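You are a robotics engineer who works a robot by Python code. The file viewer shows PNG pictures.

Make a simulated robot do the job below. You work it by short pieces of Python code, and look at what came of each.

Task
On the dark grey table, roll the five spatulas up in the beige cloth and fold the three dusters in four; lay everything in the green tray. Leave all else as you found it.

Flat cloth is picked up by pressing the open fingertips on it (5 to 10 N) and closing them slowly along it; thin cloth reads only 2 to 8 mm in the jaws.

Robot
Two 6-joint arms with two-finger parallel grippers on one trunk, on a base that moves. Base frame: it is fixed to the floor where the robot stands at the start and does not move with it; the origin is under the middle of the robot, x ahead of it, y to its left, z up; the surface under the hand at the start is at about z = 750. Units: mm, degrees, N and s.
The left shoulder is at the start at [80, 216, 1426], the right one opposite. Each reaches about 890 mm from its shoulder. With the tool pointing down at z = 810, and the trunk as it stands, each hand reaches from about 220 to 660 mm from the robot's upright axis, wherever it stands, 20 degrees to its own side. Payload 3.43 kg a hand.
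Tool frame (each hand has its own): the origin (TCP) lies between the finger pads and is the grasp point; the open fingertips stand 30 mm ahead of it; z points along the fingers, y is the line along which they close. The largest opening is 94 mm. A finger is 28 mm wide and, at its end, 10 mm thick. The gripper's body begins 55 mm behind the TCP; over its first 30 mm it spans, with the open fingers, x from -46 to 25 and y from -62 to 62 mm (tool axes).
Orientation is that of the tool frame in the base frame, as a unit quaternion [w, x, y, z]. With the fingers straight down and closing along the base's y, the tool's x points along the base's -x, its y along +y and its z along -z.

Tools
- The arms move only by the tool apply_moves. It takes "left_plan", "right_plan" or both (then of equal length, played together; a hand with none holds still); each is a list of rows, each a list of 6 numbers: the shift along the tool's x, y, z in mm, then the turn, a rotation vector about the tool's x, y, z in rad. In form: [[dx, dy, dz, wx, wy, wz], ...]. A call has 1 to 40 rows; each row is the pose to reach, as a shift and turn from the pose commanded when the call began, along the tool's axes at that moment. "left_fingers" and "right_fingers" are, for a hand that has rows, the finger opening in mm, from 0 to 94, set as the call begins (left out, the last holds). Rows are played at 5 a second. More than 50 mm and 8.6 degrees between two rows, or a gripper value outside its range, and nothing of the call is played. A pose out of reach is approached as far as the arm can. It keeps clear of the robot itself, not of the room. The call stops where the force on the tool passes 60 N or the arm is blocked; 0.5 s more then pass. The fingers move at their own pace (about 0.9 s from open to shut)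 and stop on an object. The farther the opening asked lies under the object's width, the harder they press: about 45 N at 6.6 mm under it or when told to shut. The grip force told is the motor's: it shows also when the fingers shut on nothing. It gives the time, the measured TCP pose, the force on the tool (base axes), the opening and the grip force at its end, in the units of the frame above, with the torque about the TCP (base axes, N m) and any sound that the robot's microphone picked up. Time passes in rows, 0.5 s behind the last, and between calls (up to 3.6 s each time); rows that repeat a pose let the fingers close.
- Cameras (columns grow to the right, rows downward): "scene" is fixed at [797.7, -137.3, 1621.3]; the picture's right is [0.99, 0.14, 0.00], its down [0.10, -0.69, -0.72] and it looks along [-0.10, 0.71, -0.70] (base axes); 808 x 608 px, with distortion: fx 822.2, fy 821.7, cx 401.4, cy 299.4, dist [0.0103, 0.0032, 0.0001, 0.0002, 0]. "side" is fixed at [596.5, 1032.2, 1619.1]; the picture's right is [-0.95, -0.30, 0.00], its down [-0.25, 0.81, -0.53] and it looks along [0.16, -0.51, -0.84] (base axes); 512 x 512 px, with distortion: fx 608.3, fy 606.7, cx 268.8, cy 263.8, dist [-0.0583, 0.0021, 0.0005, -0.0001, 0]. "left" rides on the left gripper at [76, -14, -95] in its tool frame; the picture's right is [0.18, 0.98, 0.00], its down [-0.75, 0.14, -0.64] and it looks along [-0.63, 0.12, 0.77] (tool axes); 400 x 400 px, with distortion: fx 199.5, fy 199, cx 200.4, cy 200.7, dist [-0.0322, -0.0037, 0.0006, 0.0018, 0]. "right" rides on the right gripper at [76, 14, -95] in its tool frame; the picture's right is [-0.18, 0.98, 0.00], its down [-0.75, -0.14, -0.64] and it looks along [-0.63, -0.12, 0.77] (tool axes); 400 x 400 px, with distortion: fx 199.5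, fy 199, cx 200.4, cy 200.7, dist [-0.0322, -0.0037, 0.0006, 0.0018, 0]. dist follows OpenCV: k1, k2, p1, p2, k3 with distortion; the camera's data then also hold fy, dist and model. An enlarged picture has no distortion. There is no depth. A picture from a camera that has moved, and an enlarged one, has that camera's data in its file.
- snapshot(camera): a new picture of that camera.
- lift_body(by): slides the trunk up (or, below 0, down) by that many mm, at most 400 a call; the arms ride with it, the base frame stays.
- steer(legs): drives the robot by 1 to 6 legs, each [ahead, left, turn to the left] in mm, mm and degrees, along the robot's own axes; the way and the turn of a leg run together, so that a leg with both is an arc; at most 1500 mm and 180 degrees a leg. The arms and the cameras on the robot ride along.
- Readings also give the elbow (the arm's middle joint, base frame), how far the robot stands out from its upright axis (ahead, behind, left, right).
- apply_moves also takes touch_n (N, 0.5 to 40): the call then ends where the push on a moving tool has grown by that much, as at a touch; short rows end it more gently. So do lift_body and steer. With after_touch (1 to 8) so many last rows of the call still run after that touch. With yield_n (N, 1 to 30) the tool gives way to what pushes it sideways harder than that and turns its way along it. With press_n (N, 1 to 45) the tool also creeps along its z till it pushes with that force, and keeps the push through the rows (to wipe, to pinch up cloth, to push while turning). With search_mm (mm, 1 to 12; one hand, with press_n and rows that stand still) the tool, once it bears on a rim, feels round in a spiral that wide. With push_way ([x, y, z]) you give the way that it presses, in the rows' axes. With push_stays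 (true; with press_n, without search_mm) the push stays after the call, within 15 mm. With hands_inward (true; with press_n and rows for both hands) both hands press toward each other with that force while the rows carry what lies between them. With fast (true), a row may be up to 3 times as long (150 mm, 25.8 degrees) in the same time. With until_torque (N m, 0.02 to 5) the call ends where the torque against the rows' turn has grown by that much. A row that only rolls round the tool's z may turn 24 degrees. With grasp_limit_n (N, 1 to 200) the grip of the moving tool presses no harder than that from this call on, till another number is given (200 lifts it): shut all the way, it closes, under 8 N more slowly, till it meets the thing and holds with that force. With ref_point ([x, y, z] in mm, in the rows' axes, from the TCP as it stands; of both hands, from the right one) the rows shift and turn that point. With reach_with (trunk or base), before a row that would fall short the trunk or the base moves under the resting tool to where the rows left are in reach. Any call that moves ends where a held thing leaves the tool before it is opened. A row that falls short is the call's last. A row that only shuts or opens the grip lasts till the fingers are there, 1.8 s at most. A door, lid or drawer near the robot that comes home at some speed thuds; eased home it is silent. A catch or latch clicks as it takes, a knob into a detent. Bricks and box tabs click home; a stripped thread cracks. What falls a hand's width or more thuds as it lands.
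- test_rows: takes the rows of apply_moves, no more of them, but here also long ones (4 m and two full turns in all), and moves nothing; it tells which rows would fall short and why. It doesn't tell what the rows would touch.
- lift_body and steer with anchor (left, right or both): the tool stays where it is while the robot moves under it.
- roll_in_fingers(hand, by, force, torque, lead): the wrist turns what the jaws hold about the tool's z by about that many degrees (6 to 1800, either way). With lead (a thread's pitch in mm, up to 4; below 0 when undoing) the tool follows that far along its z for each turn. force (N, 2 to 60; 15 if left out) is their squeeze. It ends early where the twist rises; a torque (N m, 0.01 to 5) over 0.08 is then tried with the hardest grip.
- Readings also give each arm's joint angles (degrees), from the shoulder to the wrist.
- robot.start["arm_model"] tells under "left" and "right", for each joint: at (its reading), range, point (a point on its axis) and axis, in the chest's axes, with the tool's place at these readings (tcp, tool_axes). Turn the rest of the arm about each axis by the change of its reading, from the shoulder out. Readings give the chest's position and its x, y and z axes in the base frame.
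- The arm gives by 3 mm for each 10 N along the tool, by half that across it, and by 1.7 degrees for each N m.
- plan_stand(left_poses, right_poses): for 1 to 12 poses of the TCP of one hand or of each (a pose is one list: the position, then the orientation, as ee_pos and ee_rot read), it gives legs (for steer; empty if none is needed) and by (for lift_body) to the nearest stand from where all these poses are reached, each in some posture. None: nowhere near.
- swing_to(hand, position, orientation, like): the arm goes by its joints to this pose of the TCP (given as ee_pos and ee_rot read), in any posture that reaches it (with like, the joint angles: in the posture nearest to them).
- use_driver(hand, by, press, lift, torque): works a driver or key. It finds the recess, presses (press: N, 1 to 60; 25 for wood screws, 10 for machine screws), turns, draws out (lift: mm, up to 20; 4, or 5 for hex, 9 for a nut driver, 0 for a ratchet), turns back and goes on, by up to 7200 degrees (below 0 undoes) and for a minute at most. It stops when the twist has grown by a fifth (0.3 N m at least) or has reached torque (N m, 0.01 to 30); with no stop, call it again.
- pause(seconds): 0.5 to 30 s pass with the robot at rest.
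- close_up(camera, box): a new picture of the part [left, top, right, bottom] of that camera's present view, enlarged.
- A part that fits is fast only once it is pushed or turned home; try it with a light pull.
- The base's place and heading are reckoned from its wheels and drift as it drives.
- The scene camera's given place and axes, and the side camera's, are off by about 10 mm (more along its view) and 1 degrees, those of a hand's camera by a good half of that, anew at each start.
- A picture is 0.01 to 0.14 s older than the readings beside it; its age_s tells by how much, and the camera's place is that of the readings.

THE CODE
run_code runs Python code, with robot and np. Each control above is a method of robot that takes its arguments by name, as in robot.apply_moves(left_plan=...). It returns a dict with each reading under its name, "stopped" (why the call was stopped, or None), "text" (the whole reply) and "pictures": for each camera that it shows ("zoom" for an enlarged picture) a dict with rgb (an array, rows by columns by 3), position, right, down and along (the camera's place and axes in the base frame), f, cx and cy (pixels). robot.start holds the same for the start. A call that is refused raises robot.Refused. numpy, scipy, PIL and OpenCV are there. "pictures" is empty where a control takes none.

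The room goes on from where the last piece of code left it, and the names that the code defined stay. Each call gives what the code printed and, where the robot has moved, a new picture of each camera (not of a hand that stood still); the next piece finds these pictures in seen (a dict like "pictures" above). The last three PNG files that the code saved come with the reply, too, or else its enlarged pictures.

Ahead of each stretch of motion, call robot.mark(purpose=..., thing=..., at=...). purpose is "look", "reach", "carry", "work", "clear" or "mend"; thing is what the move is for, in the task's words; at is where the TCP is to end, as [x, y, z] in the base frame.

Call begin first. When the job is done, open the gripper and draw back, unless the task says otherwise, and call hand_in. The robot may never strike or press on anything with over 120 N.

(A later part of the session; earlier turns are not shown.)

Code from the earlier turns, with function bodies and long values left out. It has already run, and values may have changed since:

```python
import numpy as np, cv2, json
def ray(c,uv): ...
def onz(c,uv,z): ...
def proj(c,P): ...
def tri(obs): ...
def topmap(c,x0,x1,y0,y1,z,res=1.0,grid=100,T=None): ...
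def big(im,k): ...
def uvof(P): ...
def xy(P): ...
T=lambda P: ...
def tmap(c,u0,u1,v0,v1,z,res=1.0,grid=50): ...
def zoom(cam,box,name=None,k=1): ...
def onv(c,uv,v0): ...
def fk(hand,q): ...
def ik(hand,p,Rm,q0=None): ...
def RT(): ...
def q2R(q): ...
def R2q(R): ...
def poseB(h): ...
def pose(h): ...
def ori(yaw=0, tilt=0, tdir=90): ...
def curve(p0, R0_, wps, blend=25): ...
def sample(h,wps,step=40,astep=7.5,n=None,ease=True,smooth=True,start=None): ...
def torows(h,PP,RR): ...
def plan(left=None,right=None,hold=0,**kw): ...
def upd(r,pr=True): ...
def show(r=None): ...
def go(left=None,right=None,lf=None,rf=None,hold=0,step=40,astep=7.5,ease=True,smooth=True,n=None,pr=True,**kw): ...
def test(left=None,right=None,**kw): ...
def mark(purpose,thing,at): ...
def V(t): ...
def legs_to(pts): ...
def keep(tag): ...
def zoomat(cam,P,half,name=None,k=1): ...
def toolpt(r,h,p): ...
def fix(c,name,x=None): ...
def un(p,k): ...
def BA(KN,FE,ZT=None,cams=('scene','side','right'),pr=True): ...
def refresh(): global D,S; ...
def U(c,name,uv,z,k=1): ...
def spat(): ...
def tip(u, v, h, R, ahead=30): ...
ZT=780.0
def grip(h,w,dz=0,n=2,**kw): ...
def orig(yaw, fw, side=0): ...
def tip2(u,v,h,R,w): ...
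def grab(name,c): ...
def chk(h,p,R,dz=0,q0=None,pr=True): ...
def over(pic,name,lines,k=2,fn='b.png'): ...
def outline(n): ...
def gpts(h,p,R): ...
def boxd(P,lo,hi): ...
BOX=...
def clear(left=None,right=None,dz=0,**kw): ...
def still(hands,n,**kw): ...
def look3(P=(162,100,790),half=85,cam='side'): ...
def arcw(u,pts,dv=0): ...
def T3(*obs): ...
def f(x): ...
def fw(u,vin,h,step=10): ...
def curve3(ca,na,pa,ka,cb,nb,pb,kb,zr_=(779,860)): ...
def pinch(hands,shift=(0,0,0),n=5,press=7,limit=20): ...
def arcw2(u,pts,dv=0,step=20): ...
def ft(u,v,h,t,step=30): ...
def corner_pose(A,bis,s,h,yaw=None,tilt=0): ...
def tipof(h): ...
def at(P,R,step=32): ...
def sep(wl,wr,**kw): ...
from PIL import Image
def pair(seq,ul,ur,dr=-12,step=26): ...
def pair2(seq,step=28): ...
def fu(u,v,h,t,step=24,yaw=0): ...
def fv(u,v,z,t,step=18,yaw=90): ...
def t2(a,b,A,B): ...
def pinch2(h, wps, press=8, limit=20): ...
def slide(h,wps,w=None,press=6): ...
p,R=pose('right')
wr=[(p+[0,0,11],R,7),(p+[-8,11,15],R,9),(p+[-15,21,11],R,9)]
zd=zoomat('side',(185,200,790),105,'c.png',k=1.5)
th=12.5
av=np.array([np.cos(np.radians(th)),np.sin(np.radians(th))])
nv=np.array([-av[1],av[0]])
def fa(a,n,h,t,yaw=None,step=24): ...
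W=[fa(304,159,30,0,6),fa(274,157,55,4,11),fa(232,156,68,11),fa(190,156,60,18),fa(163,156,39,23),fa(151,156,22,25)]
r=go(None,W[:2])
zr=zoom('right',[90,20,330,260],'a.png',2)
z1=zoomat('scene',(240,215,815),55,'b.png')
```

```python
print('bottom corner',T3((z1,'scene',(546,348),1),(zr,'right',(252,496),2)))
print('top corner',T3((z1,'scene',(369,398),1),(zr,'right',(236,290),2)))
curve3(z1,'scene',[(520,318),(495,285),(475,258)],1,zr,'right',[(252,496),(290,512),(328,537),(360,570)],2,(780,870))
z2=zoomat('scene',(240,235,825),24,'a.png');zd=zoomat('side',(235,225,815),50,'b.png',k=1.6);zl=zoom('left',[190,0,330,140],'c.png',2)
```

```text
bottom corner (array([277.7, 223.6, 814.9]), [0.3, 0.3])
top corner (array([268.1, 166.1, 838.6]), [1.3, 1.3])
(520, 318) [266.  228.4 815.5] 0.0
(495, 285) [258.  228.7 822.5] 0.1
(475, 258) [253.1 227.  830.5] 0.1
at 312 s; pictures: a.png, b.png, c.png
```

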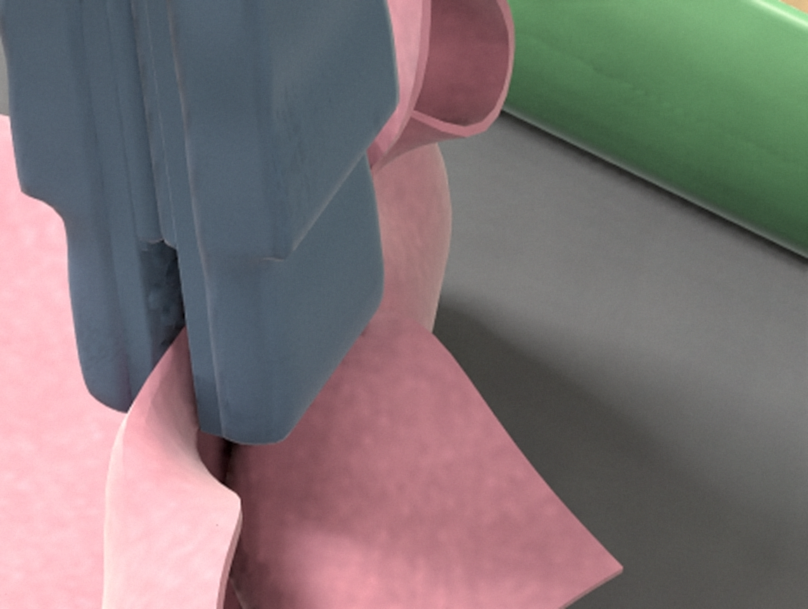

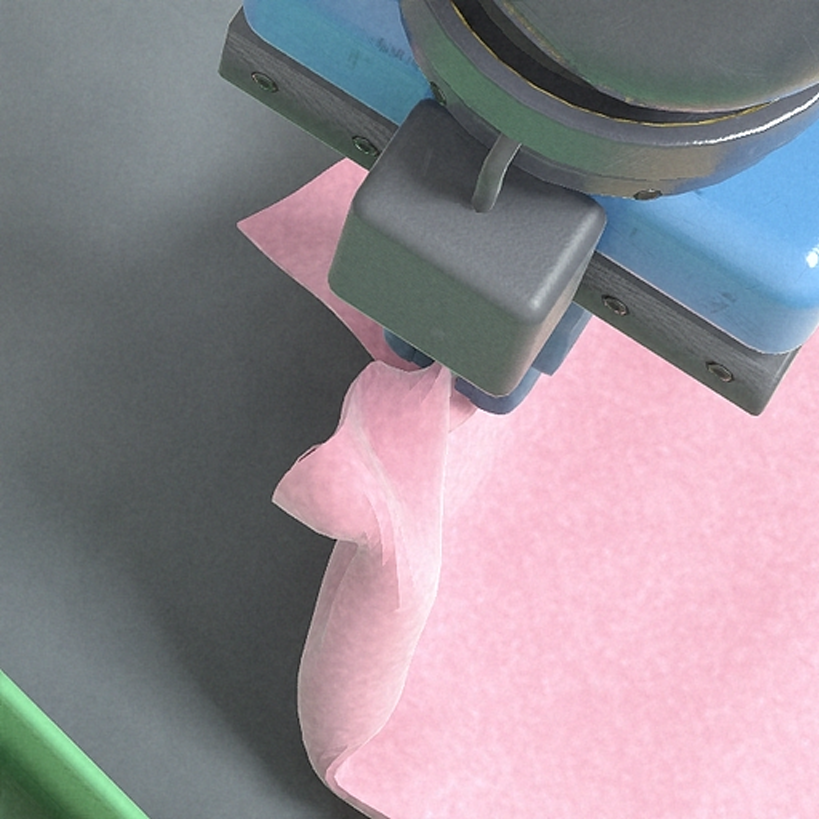

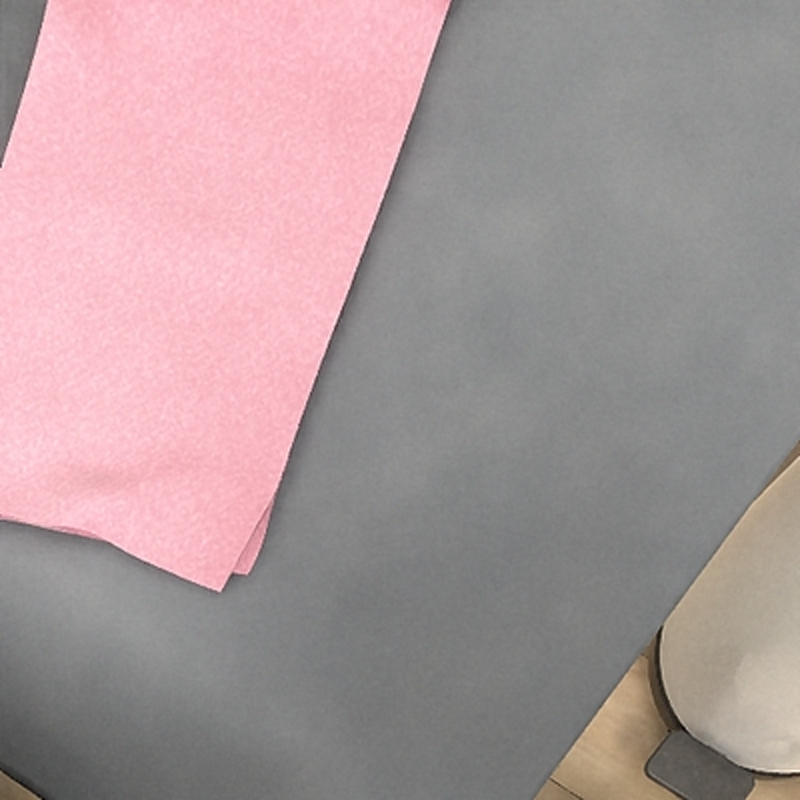

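```python
mark('work','pink duster',W[-1][0]);r=go(None,W[2:]);print(tipof('right'))
zr=zoom('right',[70,20,330,280],'a.png',2);zs=zoomat('scene',(130,195,790),60,'b.png');zd=zoomat('side',(130,195,790),75,'c.png',k=1.5)
```

```text
t 314.4 stopped None chest z 1424.9
  left [ -45.6   57.7 1029.7] z [0.37, 0.44, -0.82] y [0.4, -0.87, -0.29] F [0.  2.4 1.1] w 37.3 g 0.0 q [-37.0, -18.5, 0.0, 138.7, 1.1, -85.2, 147.9] elb [-299.6 -264.9 1070. ]
  right [101.7 182.3 828.8] z [0.42, 0.09, -0.9] y [-0.88, -0.2, -0.43] F [-1.3  0.7  0.7] w 3.0 g 18.5 q [-24.5, 8.6, 0.0, 77.7, -24.7, -91.4, 11.6] elb [ 144.  -124.4 1072. ]
[114.2 185.1 801.7]
at 314 s; pictures: scene, right, side, a.png, b.png, c.png
```

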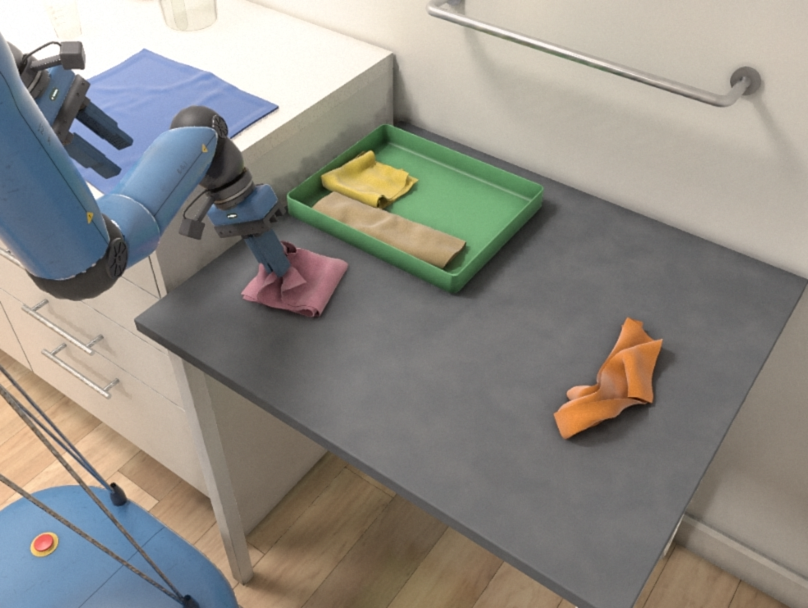

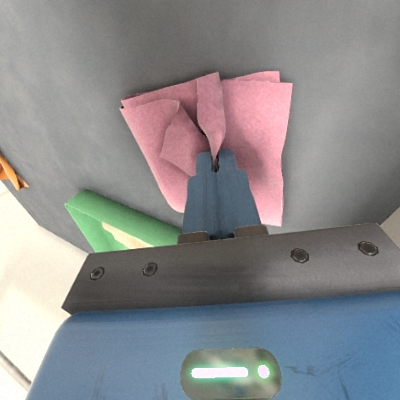

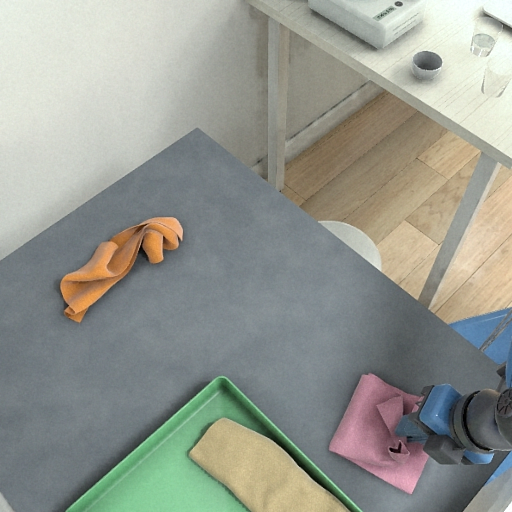

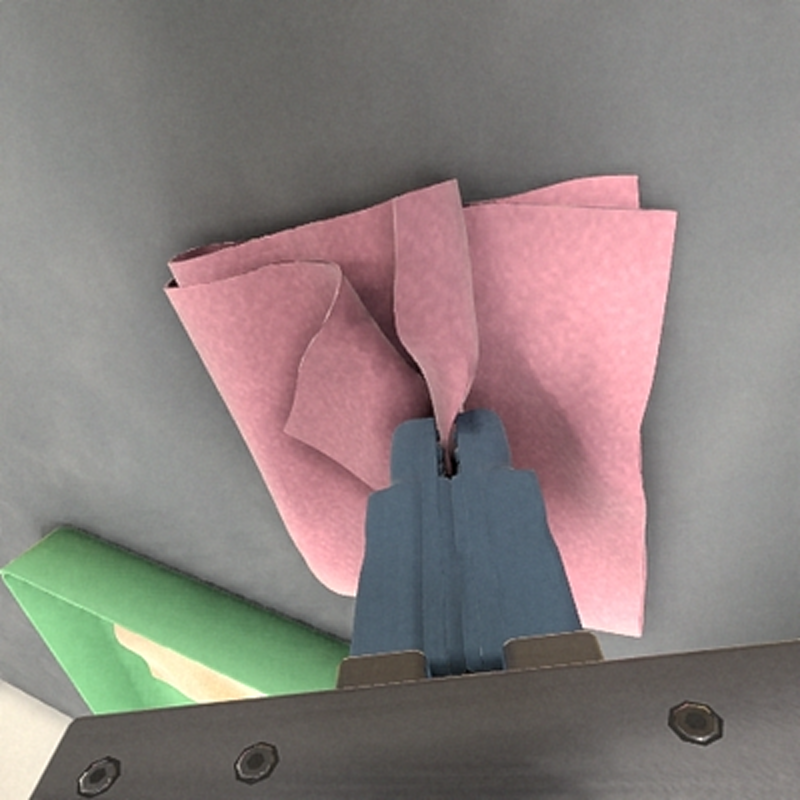

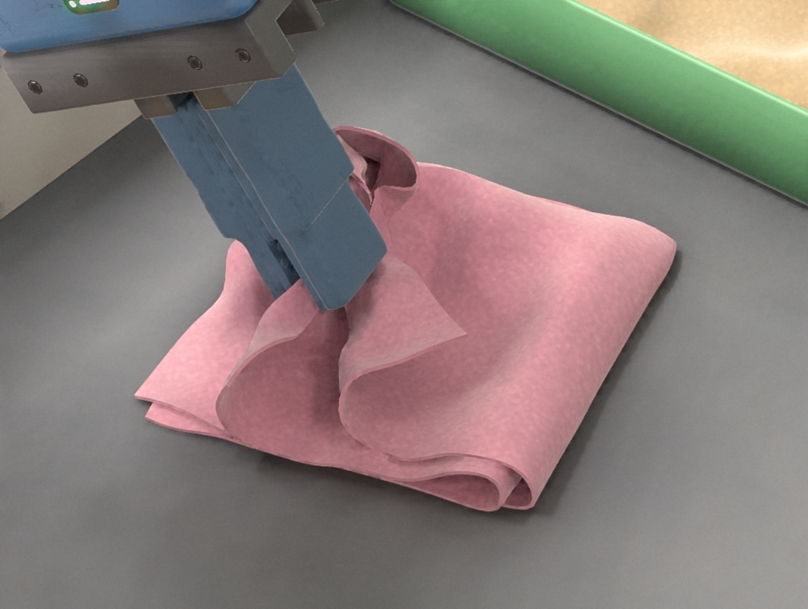

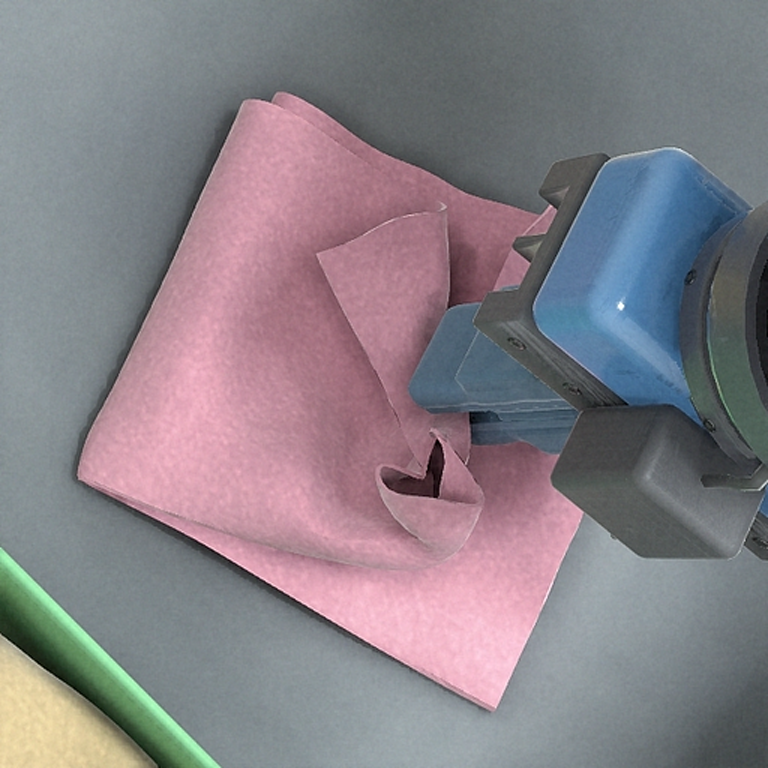

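```python
for nm,a,b_ in [('fold near outer',(534,492),(245,100)),('fold far',(676,245),(80,478))]:
    p,e=T3((zs,'scene',a,1),(zd,'side',b_,1.5));print(nm,p,e,'a',p[:2]@av,'n',p[:2]@nv)
p=U(zs,'scene',[(135,398),(146,418)],782);print(p,p[:,:2]@av)
p=U(zd,'side',[(494,709)],784,1.5);print(p,p[:,:2]@av)
p,e=T3((zs,'scene',(466,335),1),(zd,'side',(317,255),1.5));print('l1 corner',p,e)
```

```text
fold near outer [208.8 159.4 788.4] [0.3, 0.3] a 238.32484530846116 n 110.44726240211726
fold far [171.4 270.  781.7] [0.1, 0.1] a 225.788305167405 n 226.51393279691413
[[ 85.8 125.8 782. ]
 [ 94.2 121.6 782. ]] [111.  118.2]
[[ 56.9 238.7 784. ]] [107.2]
l1 corner [163.3 185.6 804.1] [0.4, 0.4]
at 314 s; pictures: none, as the robot has not moved
```

```python
W=[fa(141,156,21,22,step=6)]
cl=clear(None,W);r=go(None,W)
p,R=pose('right')
W=[(p+[-3,0,10],R,3.0),fa(132,156,72,12,step=24)]
cl=clear(None,W)
mark('clear','pink duster',W[-1][0]);r=go(None,W,rf=56)
zr=zoom('right',[70,20,330,280],'a.png',2);zs=zoomat('scene',(130,195,790),60,'b.png');zd=zoomat('side',(130,195,790),75,'c.png',k=1.5)
```

```text
{'right ik': 0, 'right j6': -91, 'right j7': 11, 'right counter': 17, 'right table': 67, 'arms': 35}
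t 315.2 stopped None chest z 1424.9
  left [ -45.6   57.7 1029.6] z [0.37, 0.44, -0.82] y [0.4, -0.87, -0.29] F [0.  2.4 1.1] w 37.3 g 0.1 q [-37.0, -18.5, 0.0, 138.7, 1.1, -85.1, 147.9] elb [-299.6 -264.9 1070. ]
  right [ 92.5 181.  828.9] z [0.37, 0.08, -0.93] y [-0.91, -0.2, -0.38] F [-1.6  0.6 -0.3] w 3.3 g 18.8 q [-24.4, 8.5, 0.0, 78.5, -21.7, -91.5, 11.6] elb [ 144.  -124.4 1072. ]
{'right ik': 0, 'right j6': -100, 'right j7': 12, 'right counter': 14, 'right table': 69, 'arms': 35}
t 317.7 stopped None chest z 1424.9
  left [ -45.6   57.6 1029.6] z [0.37, 0.44, -0.82] y [0.4, -0.87, -0.29] F [0.  2.4 1.1] w 37.3 g 0.1 q [-37.0, -18.5, 0.0, 138.7, 1.1, -85.1, 147.9] elb [-299.6 -264.9 1070. ]
  right [ 89.3 178.8 881.3] z [0.2, 0.04, -0.98] y [-0.95, -0.22, -0.2] F [-0.9  0.2 -0.8] w 55.8 g 0.3 q [-19.9, 6.8, 0.0, 92.1, -11.8, -100.1, 4.5] elb [ 153.7 -131.6 1070. ]
at 318 s; pictures: scene, right, side, a.png, b.png, c.png
```

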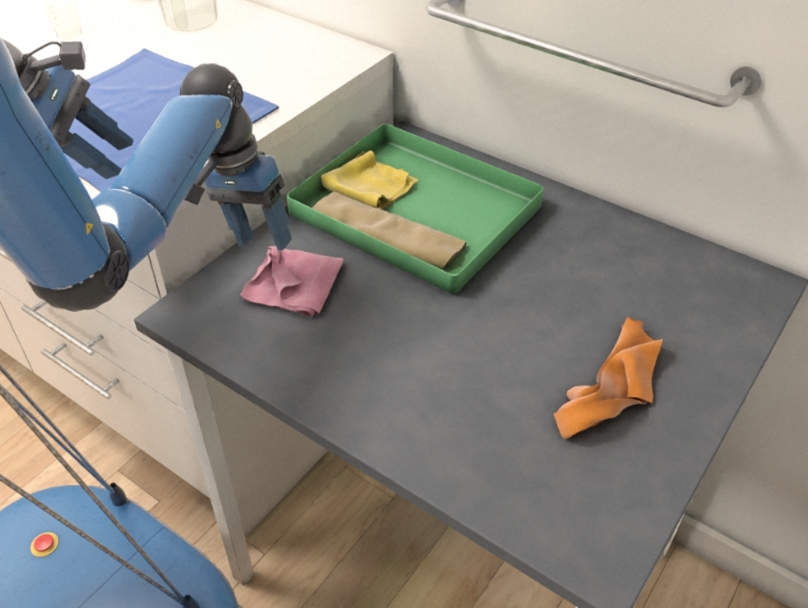

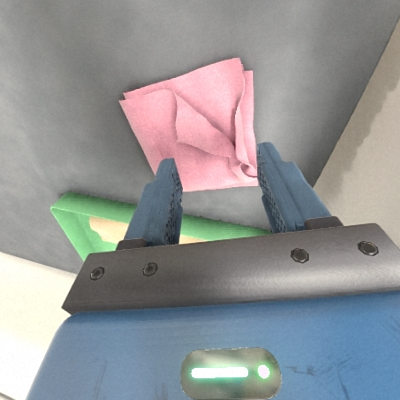

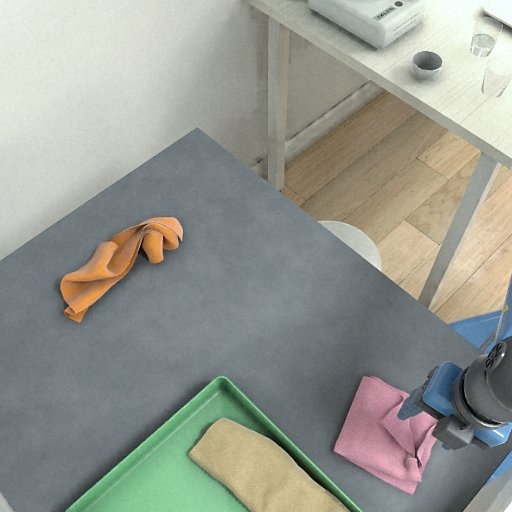

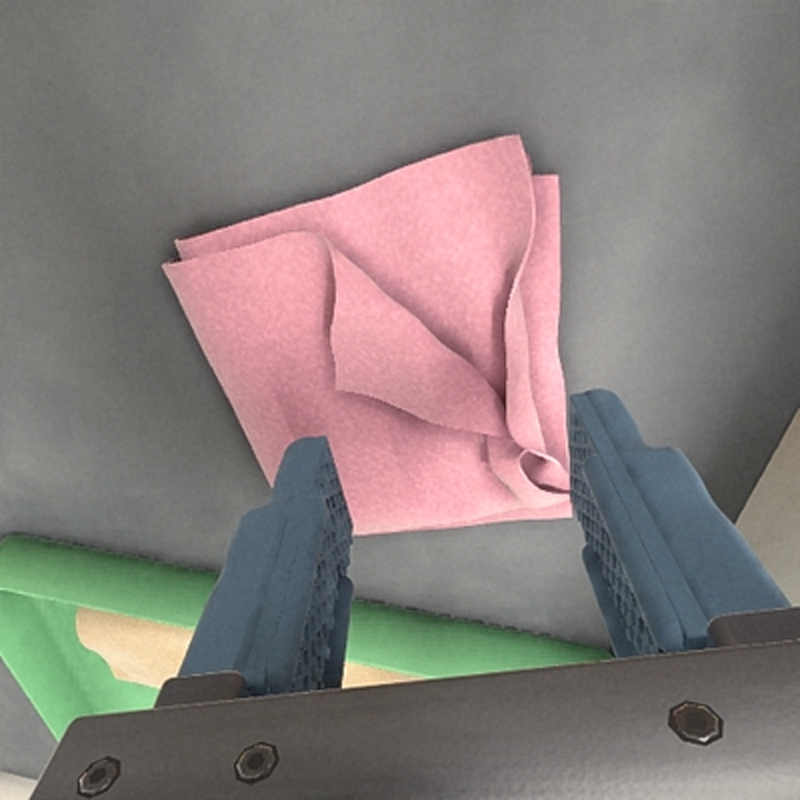

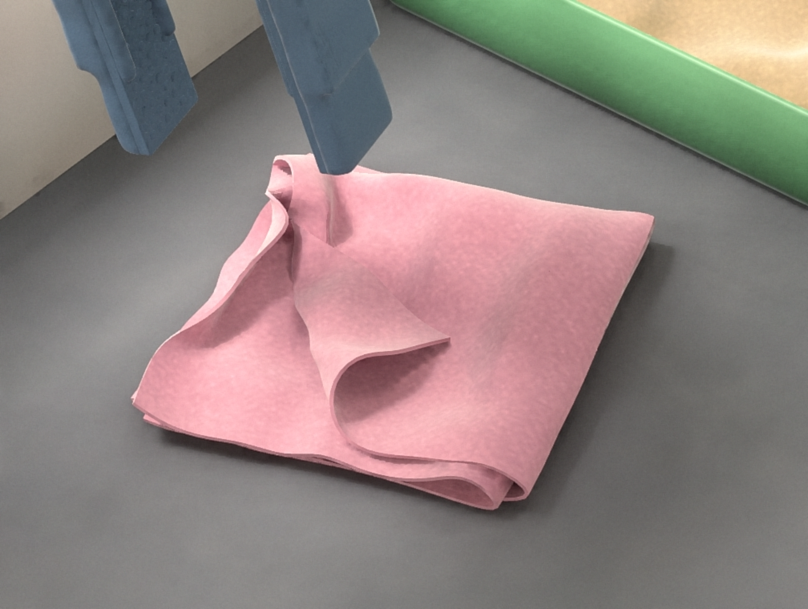

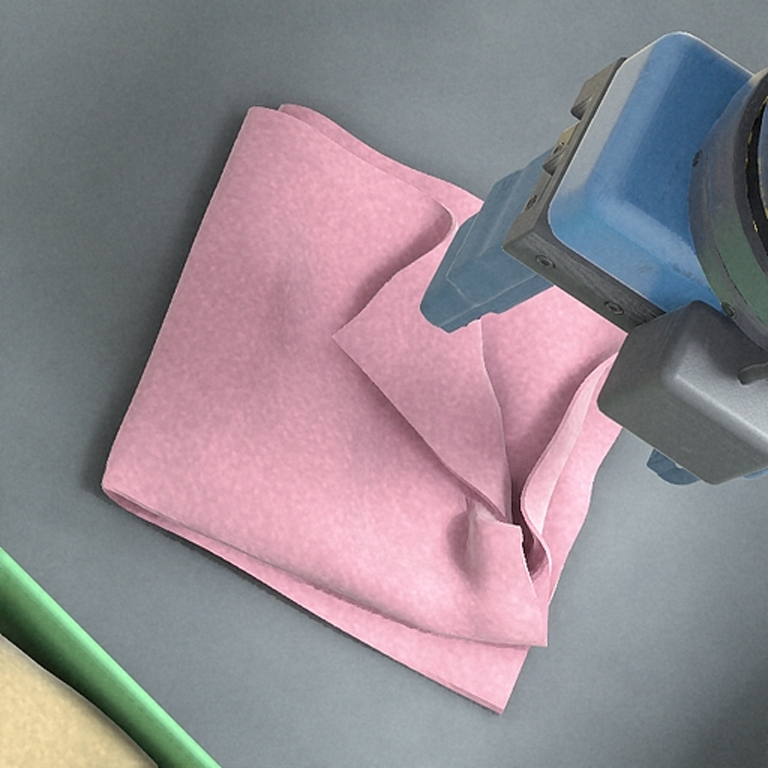

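```python
p,e=T3((zs,'scene',(449,340),1),(zd,'side',(331,337),1.5));print('tip',p,e)
curve3(zs,'scene',[(400,351),(355,360),(333,385),(335,425),(355,448),(400,458)],1,zd,'side',[(331,337),(370,300),(410,265),(445,240),(454,222),(448,205),(420,190),(380,168),(330,140)],1.5,(780,840))
print('l2 edge');curve3(zs,'scene',[(185,330),(230,298),(262,260),(287,215)],1,zr,'right',[(520,135),(535,200),(525,260),(507,300),(505,350),(508,420),(520,448)],2,(780,840))
Image.fromarray(tmap(fix(zd,'side'),40,230,110,290,790,0.25,10)).save('a.png')
```

```text
tip [147.7 194.3 787. ] [0.5, 0.5]
(400, 351) [145.8 175.3 796. ] 0.3
(355, 360) [142.6 160.2 802.2] 0.3
(333, 385) [143.1 150.1 800.5] 2.2
(335, 425) [144.3 147.6 787.2] 0.1
(355, 448) [155.  144.1 787. ] 0.1
(400, 458) [168.8 147.8 788. ] 0.2
l2 edge
(185, 330) [ 87.1 147.5 793.2] 0.2
(230, 298) [ 89.6 164.2 794.8] 0.2
(262, 260) [ 86.9 181.1 796. ] 0.2
(287, 215) [ 81.3 198.7 798.2] 0.1
at 318 s; pictures: a.png
```

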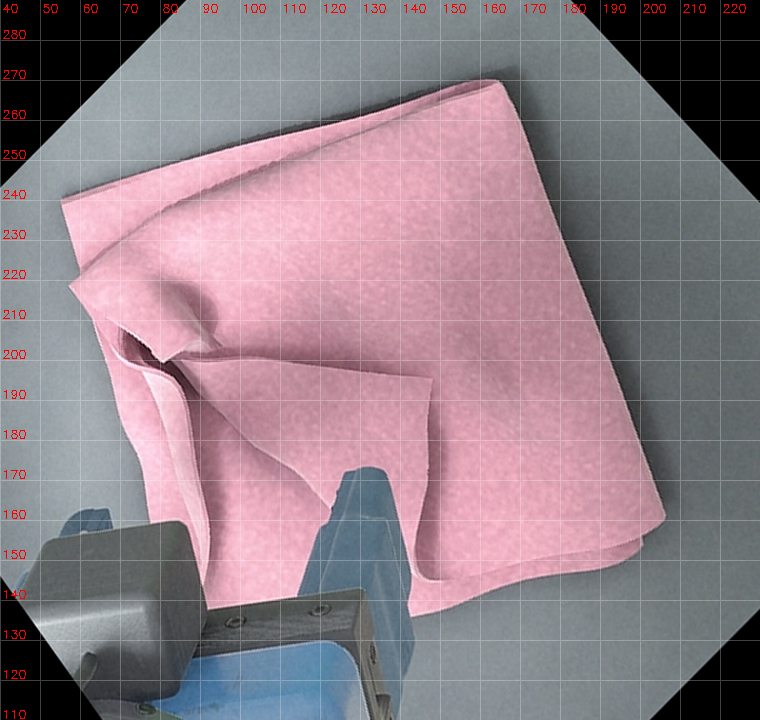

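```python
Rs=ori(22,0)
def st(u,v,h,step): return (tip(u,v,h,Rs),Rs,step)
W=[st(140,186,58,30),st(168,186,32,20),st(167,185,11,12),st(146,175,9.5,16),st(118,157,9.5,18),st(90,139,10,18),st(84,136,30,16)]
cl=clear(None,W);r=robot.test_rows(**plan(None,W));print(r['text'])
P_,R_=sample('right',W);print((P_+R_[:,:,2]*30).round())
```

```text
{'right ik': 0, 'right j6': -99, 'right j7': 20, 'right counter': 33, 'right table': 82, 'arms': 77}
every row is in reach
[[108. 182. 850.]
 [130. 186. 843.]
 [147. 186. 834.]
 [164. 186. 821.]
 [168. 186. 808.]
 [167. 185. 794.]
 [164. 183. 790.]
 [148. 176. 790.]
 [134. 167. 790.]
 [119. 158. 790.]
 [104. 148. 790.]
 [ 91. 139. 790.]
 [ 85. 136. 800.]
 [ 84. 136. 810.]]
at 318 s; pictures: scene, side
```

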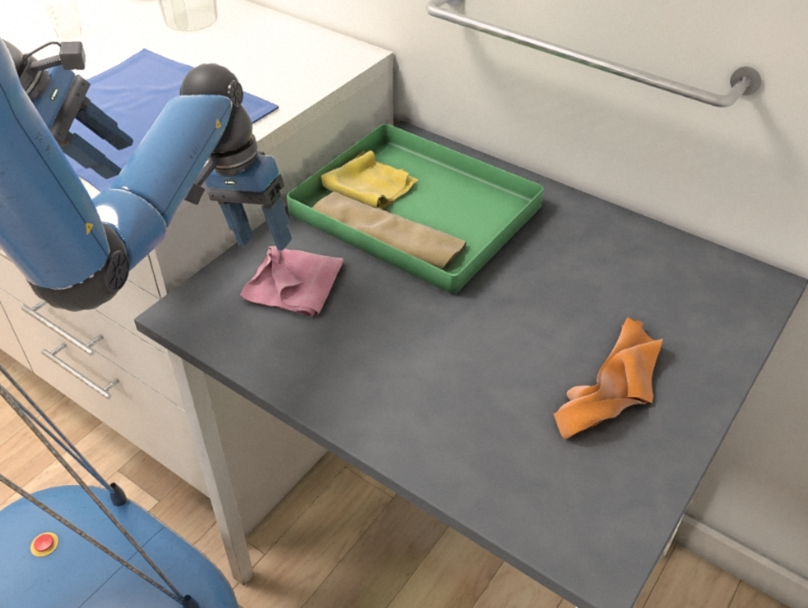

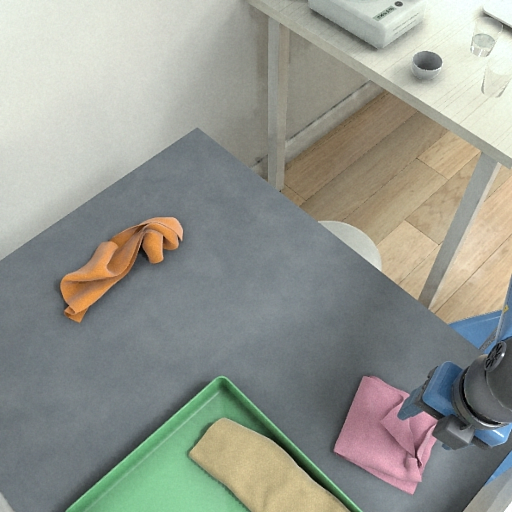

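```python
W=[st(140,186,60,26),st(172,187,34,18),st(171,186,11,11),st(148,176,9.5,16),st(118,157,9.5,18),st(92,140,10,18),st(86,137,34,16)]
mark('mend','pink duster',W[-1][0]);r=go(None,W,rf=12,grasp_limit_n=200)
zr=zoom('right',[70,20,330,280],'a.png',2);zs=zoomat('scene',(130,195,790),60,'b.png');zd=zoomat('side',(130,195,790),75,'c.png',k=1.5)
```

```text
t 321.1 stopped None chest z 1424.9
  left [ -45.6   57.6 1029.6] z [0.37, 0.44, -0.82] y [0.4, -0.87, -0.29] F [-0.1  2.2  1.2] w 37.3 g 0.1 q [-37.0, -18.5, 0.0, 138.7, 1.1, -85.1, 147.9] elb [-299.6 -264.9 1070. ]
  right [ 86.  137.4 843.9] z [0.0, 0.0, -1.0] y [-0.93, -0.37, -0.0] F [-2.1  0.5  0.4] w 11.6 g 0.0 q [-16.1, 0.1, 0.0, 94.1, -0.2, -94.2, -6.3] elb [ 169.8 -170.7 1063. ]
at 321 s; pictures: scene, right, side, a.png, b.png, c.png
```

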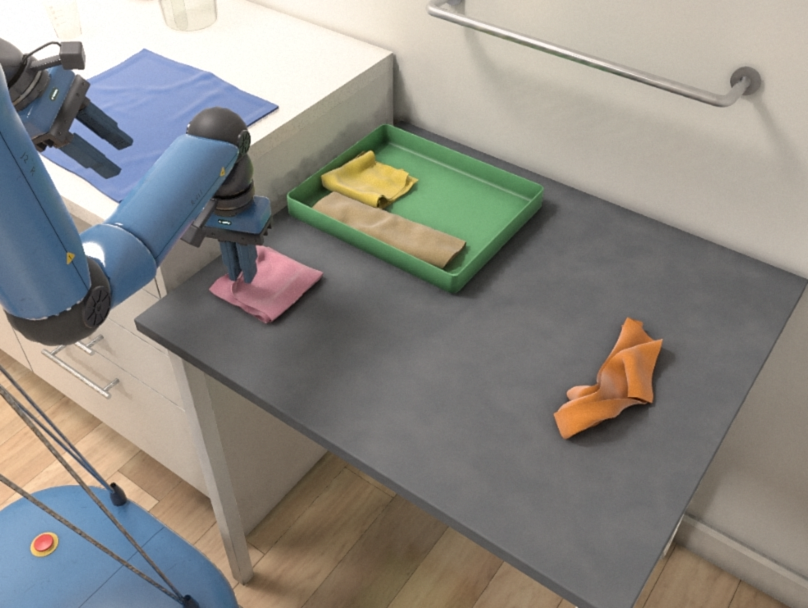

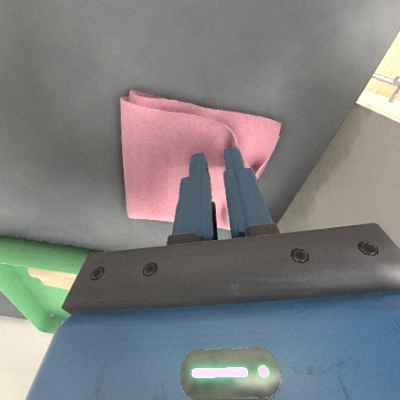

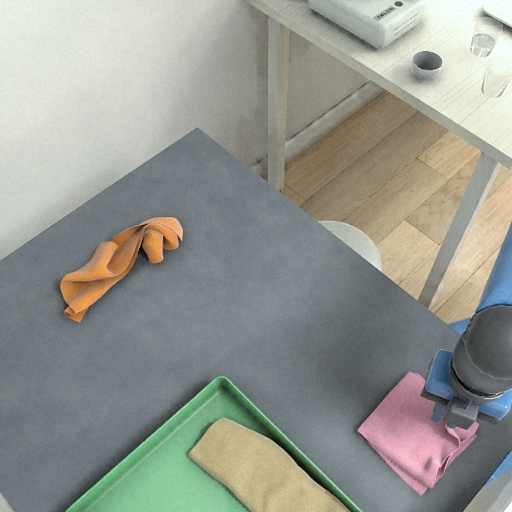

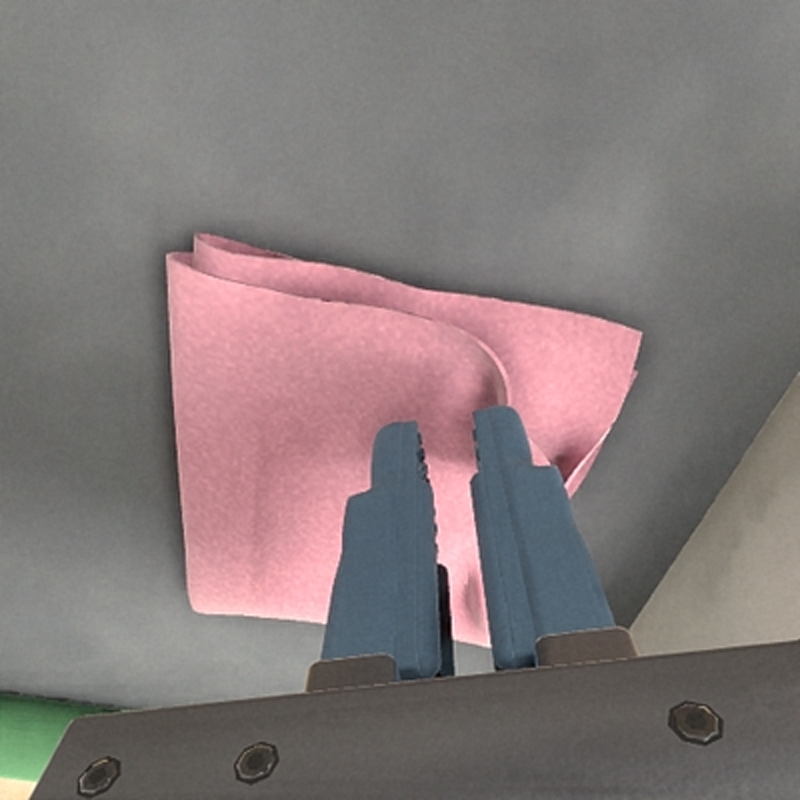

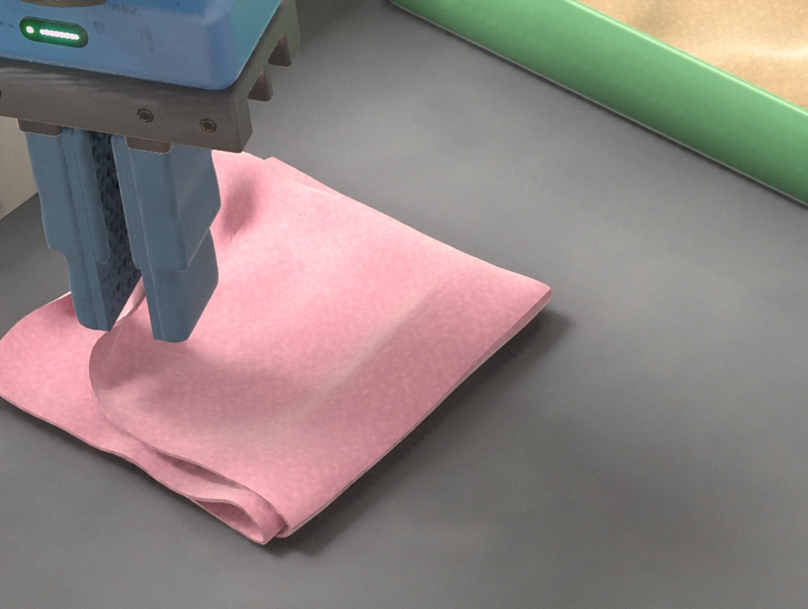

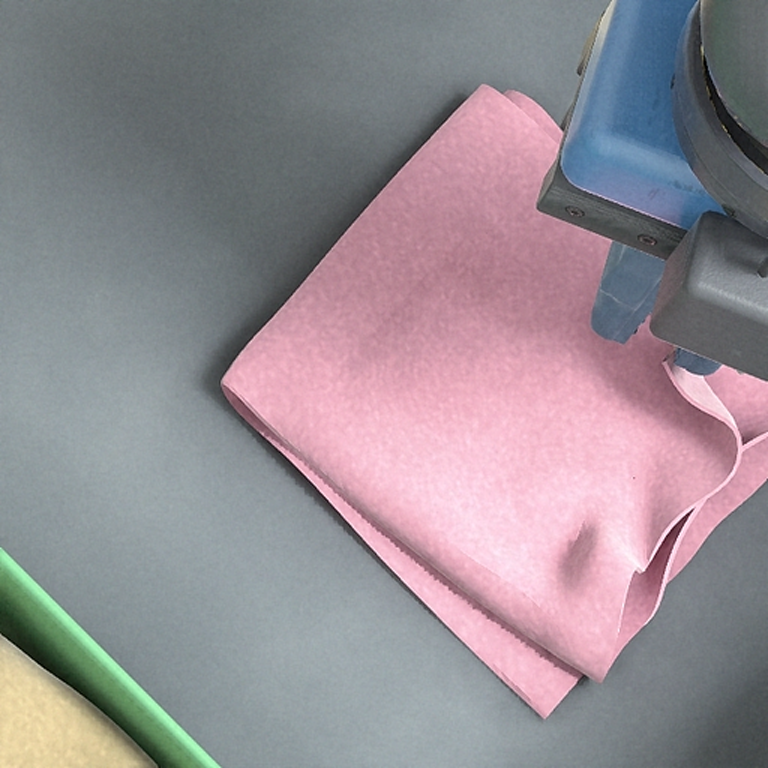

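```python
zd=zoomat('side',(95,170,790),80,'c.png',k=1.5);zs=zoomat('scene',(95,170,790),60,'b.png')
a=tmap(fix(zd,'side'),10,190,90,260,786,0.3,10);b_=tmap(fix(zr,'right'),10,190,90,260,786,0.3,10)
Image.fromarray(np.hstack([a,b_])).save('a.png')
```

```text
at 321 s; pictures: c.png, b.png, a.png
```

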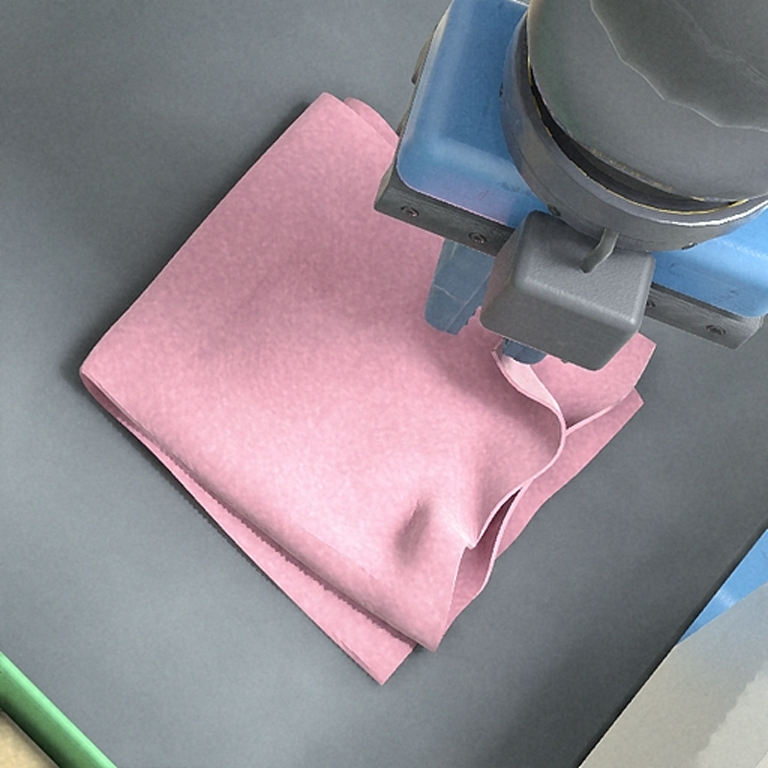

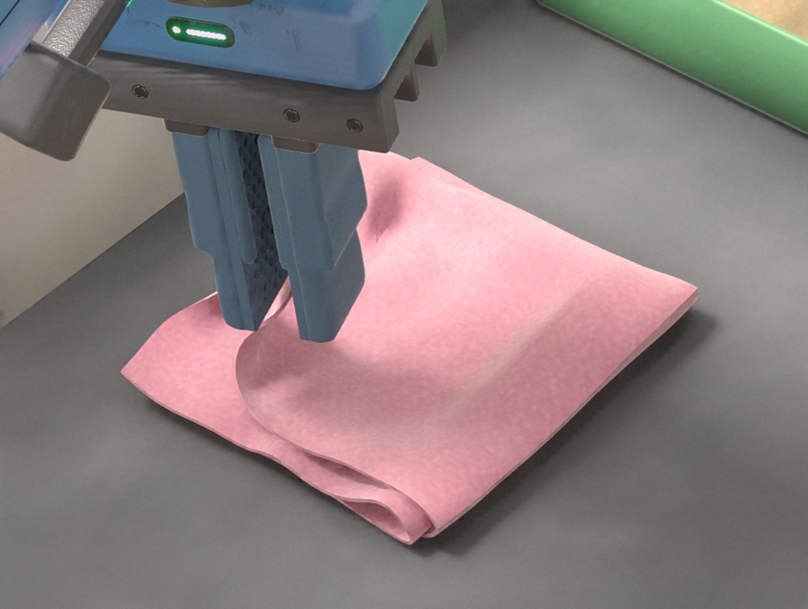

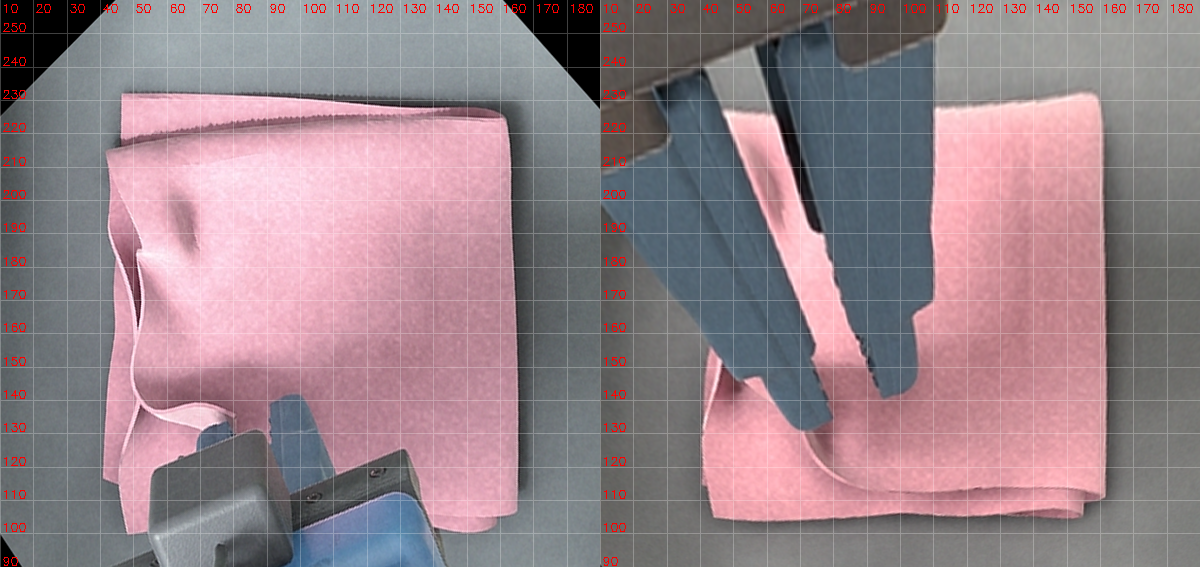

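```python
R3=ori(1,4,180);p,R=pose('right')
wr=[(p+[14,6,14],ori(17,1,180),16),(tip(145,165,36,R3),R3,22),(tip(146.5,167,7,R3),R3,14)]
cl=clear(None,wr)
mark('reach','pink duster',wr[-1][0]);r=go(None,wr,rf=38)
r=still(('right',),3,press_n=8)
zr=zoom('right',[110,60,330,280],'a.png',2);zs=zoomat('scene',(110,170,790),60,'b.png')
```

```text
{'right ik': 0, 'right j6': -96, 'right j7': 6, 'right counter': 39, 'right table': 76, 'arms': 92}
t 322.8 stopped None chest z 1424.9
  left [ -45.4   57.7 1029.6] z [0.37, 0.44, -0.82] y [0.4, -0.87, -0.29] F [-0.   2.3  1.2] w 37.3 g 0.1 q [-37.0, -18.5, 0.0, 138.7, 1.1, -85.1, 147.9] elb [-299.6 -264.9 1070. ]
  right [149.  167.3 816.6] z [-0.07, 0.0, -1.0] y [-1.0, -0.02, 0.07] F [-1.5  0.2 -0.4] w 37.6 g 0.0 q [-3.3, 3.3, 0.0, 85.4, 4.0, -88.5, 1.4] elb [ 177.4 -149.4 1065. ]
t 323.8 stopped None chest z 1425.1
  left [ -45.5   56.5 1030. ] z [0.37, 0.44, -0.82] y [0.4, -0.87, -0.29] F [-0.3  2.7  0.6] w 37.3 g 0.1 q [-37.0, -18.5, 0.0, 138.7, 1.1, -85.1, 147.9] elb [-299.6 -264.9 1070. ]
  right [148.7 167.4 812. ] z [-0.07, 0.01, -1.0] y [-1.0, -0.02, 0.07] F [ 1.5 -1.8 10.2] w 38.0 g 0.0 q [-3.4, 3.6, 0.0, 84.1, 3.8, -87.3, 1.5] elb [ 177.8 -148.  1066. ]
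at 324 s; pictures: scene, right, side, a.png, b.png
```

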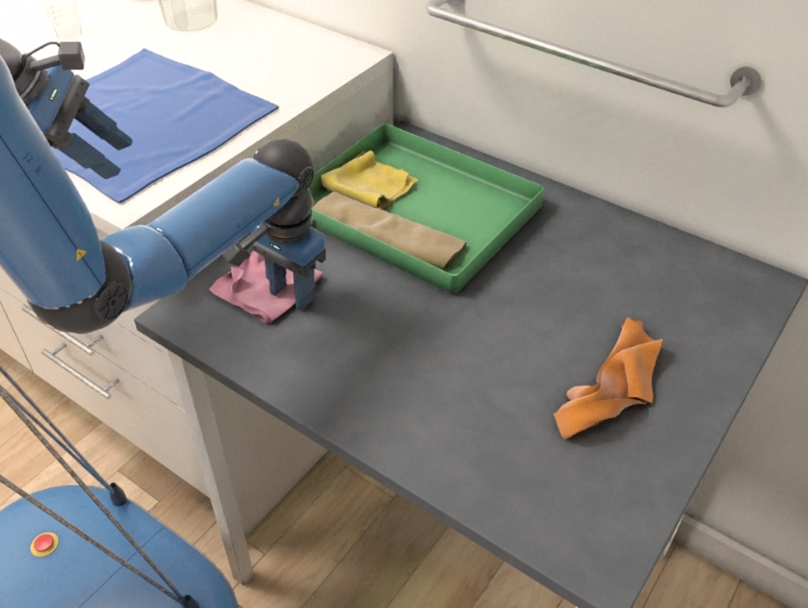

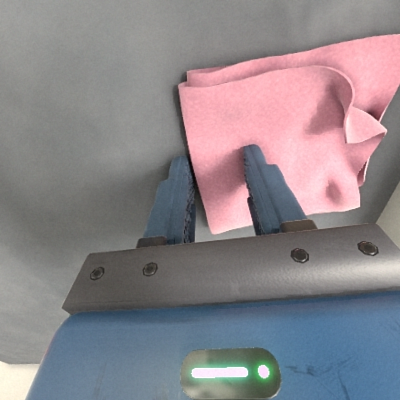

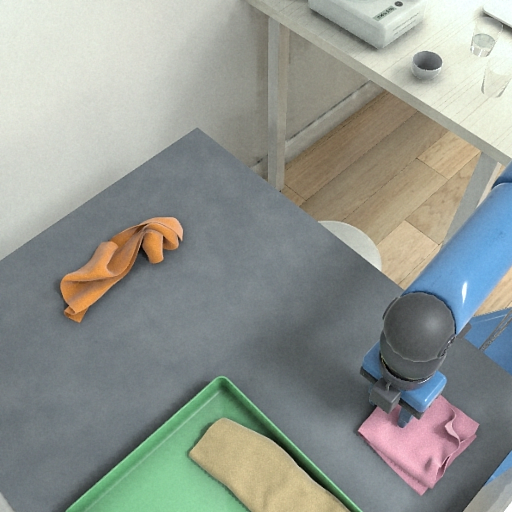

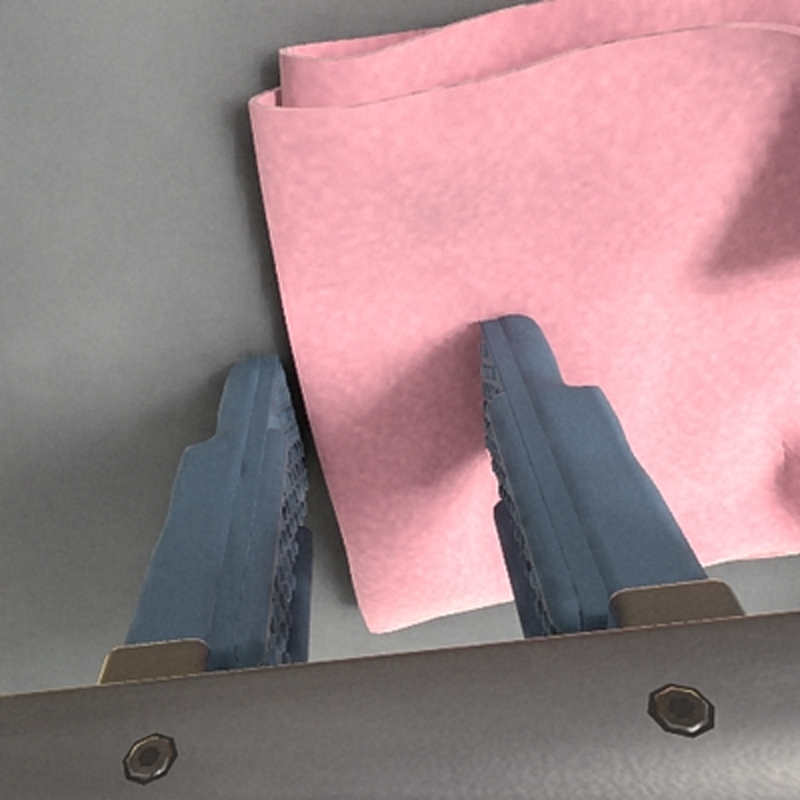

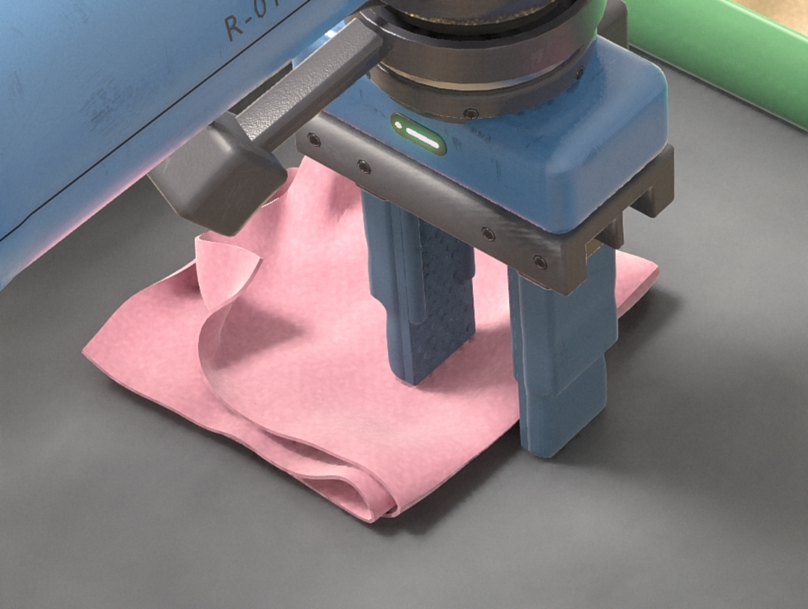

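```python
print(BOX)
zoomat('scene',(170,300,790),170,'a.png',1)
zoomat('side',(170,300,790),150,'b.png',1)
```

```text
{'counter': ([-900, 30, 0], [-18, 650, 915]), 'wall': ([-900, 645, 0], [1100, 700, 2000]), 'bar': ([95, 568, 1040], [585, 645, 1068]), 'whitetab': ([300, -1200, 0], [1100, -380, 790]), 'jar': ([-340, 470, 900], [-170, 620, 1100])}
at 324 s; pictures: a.png, b.png
```

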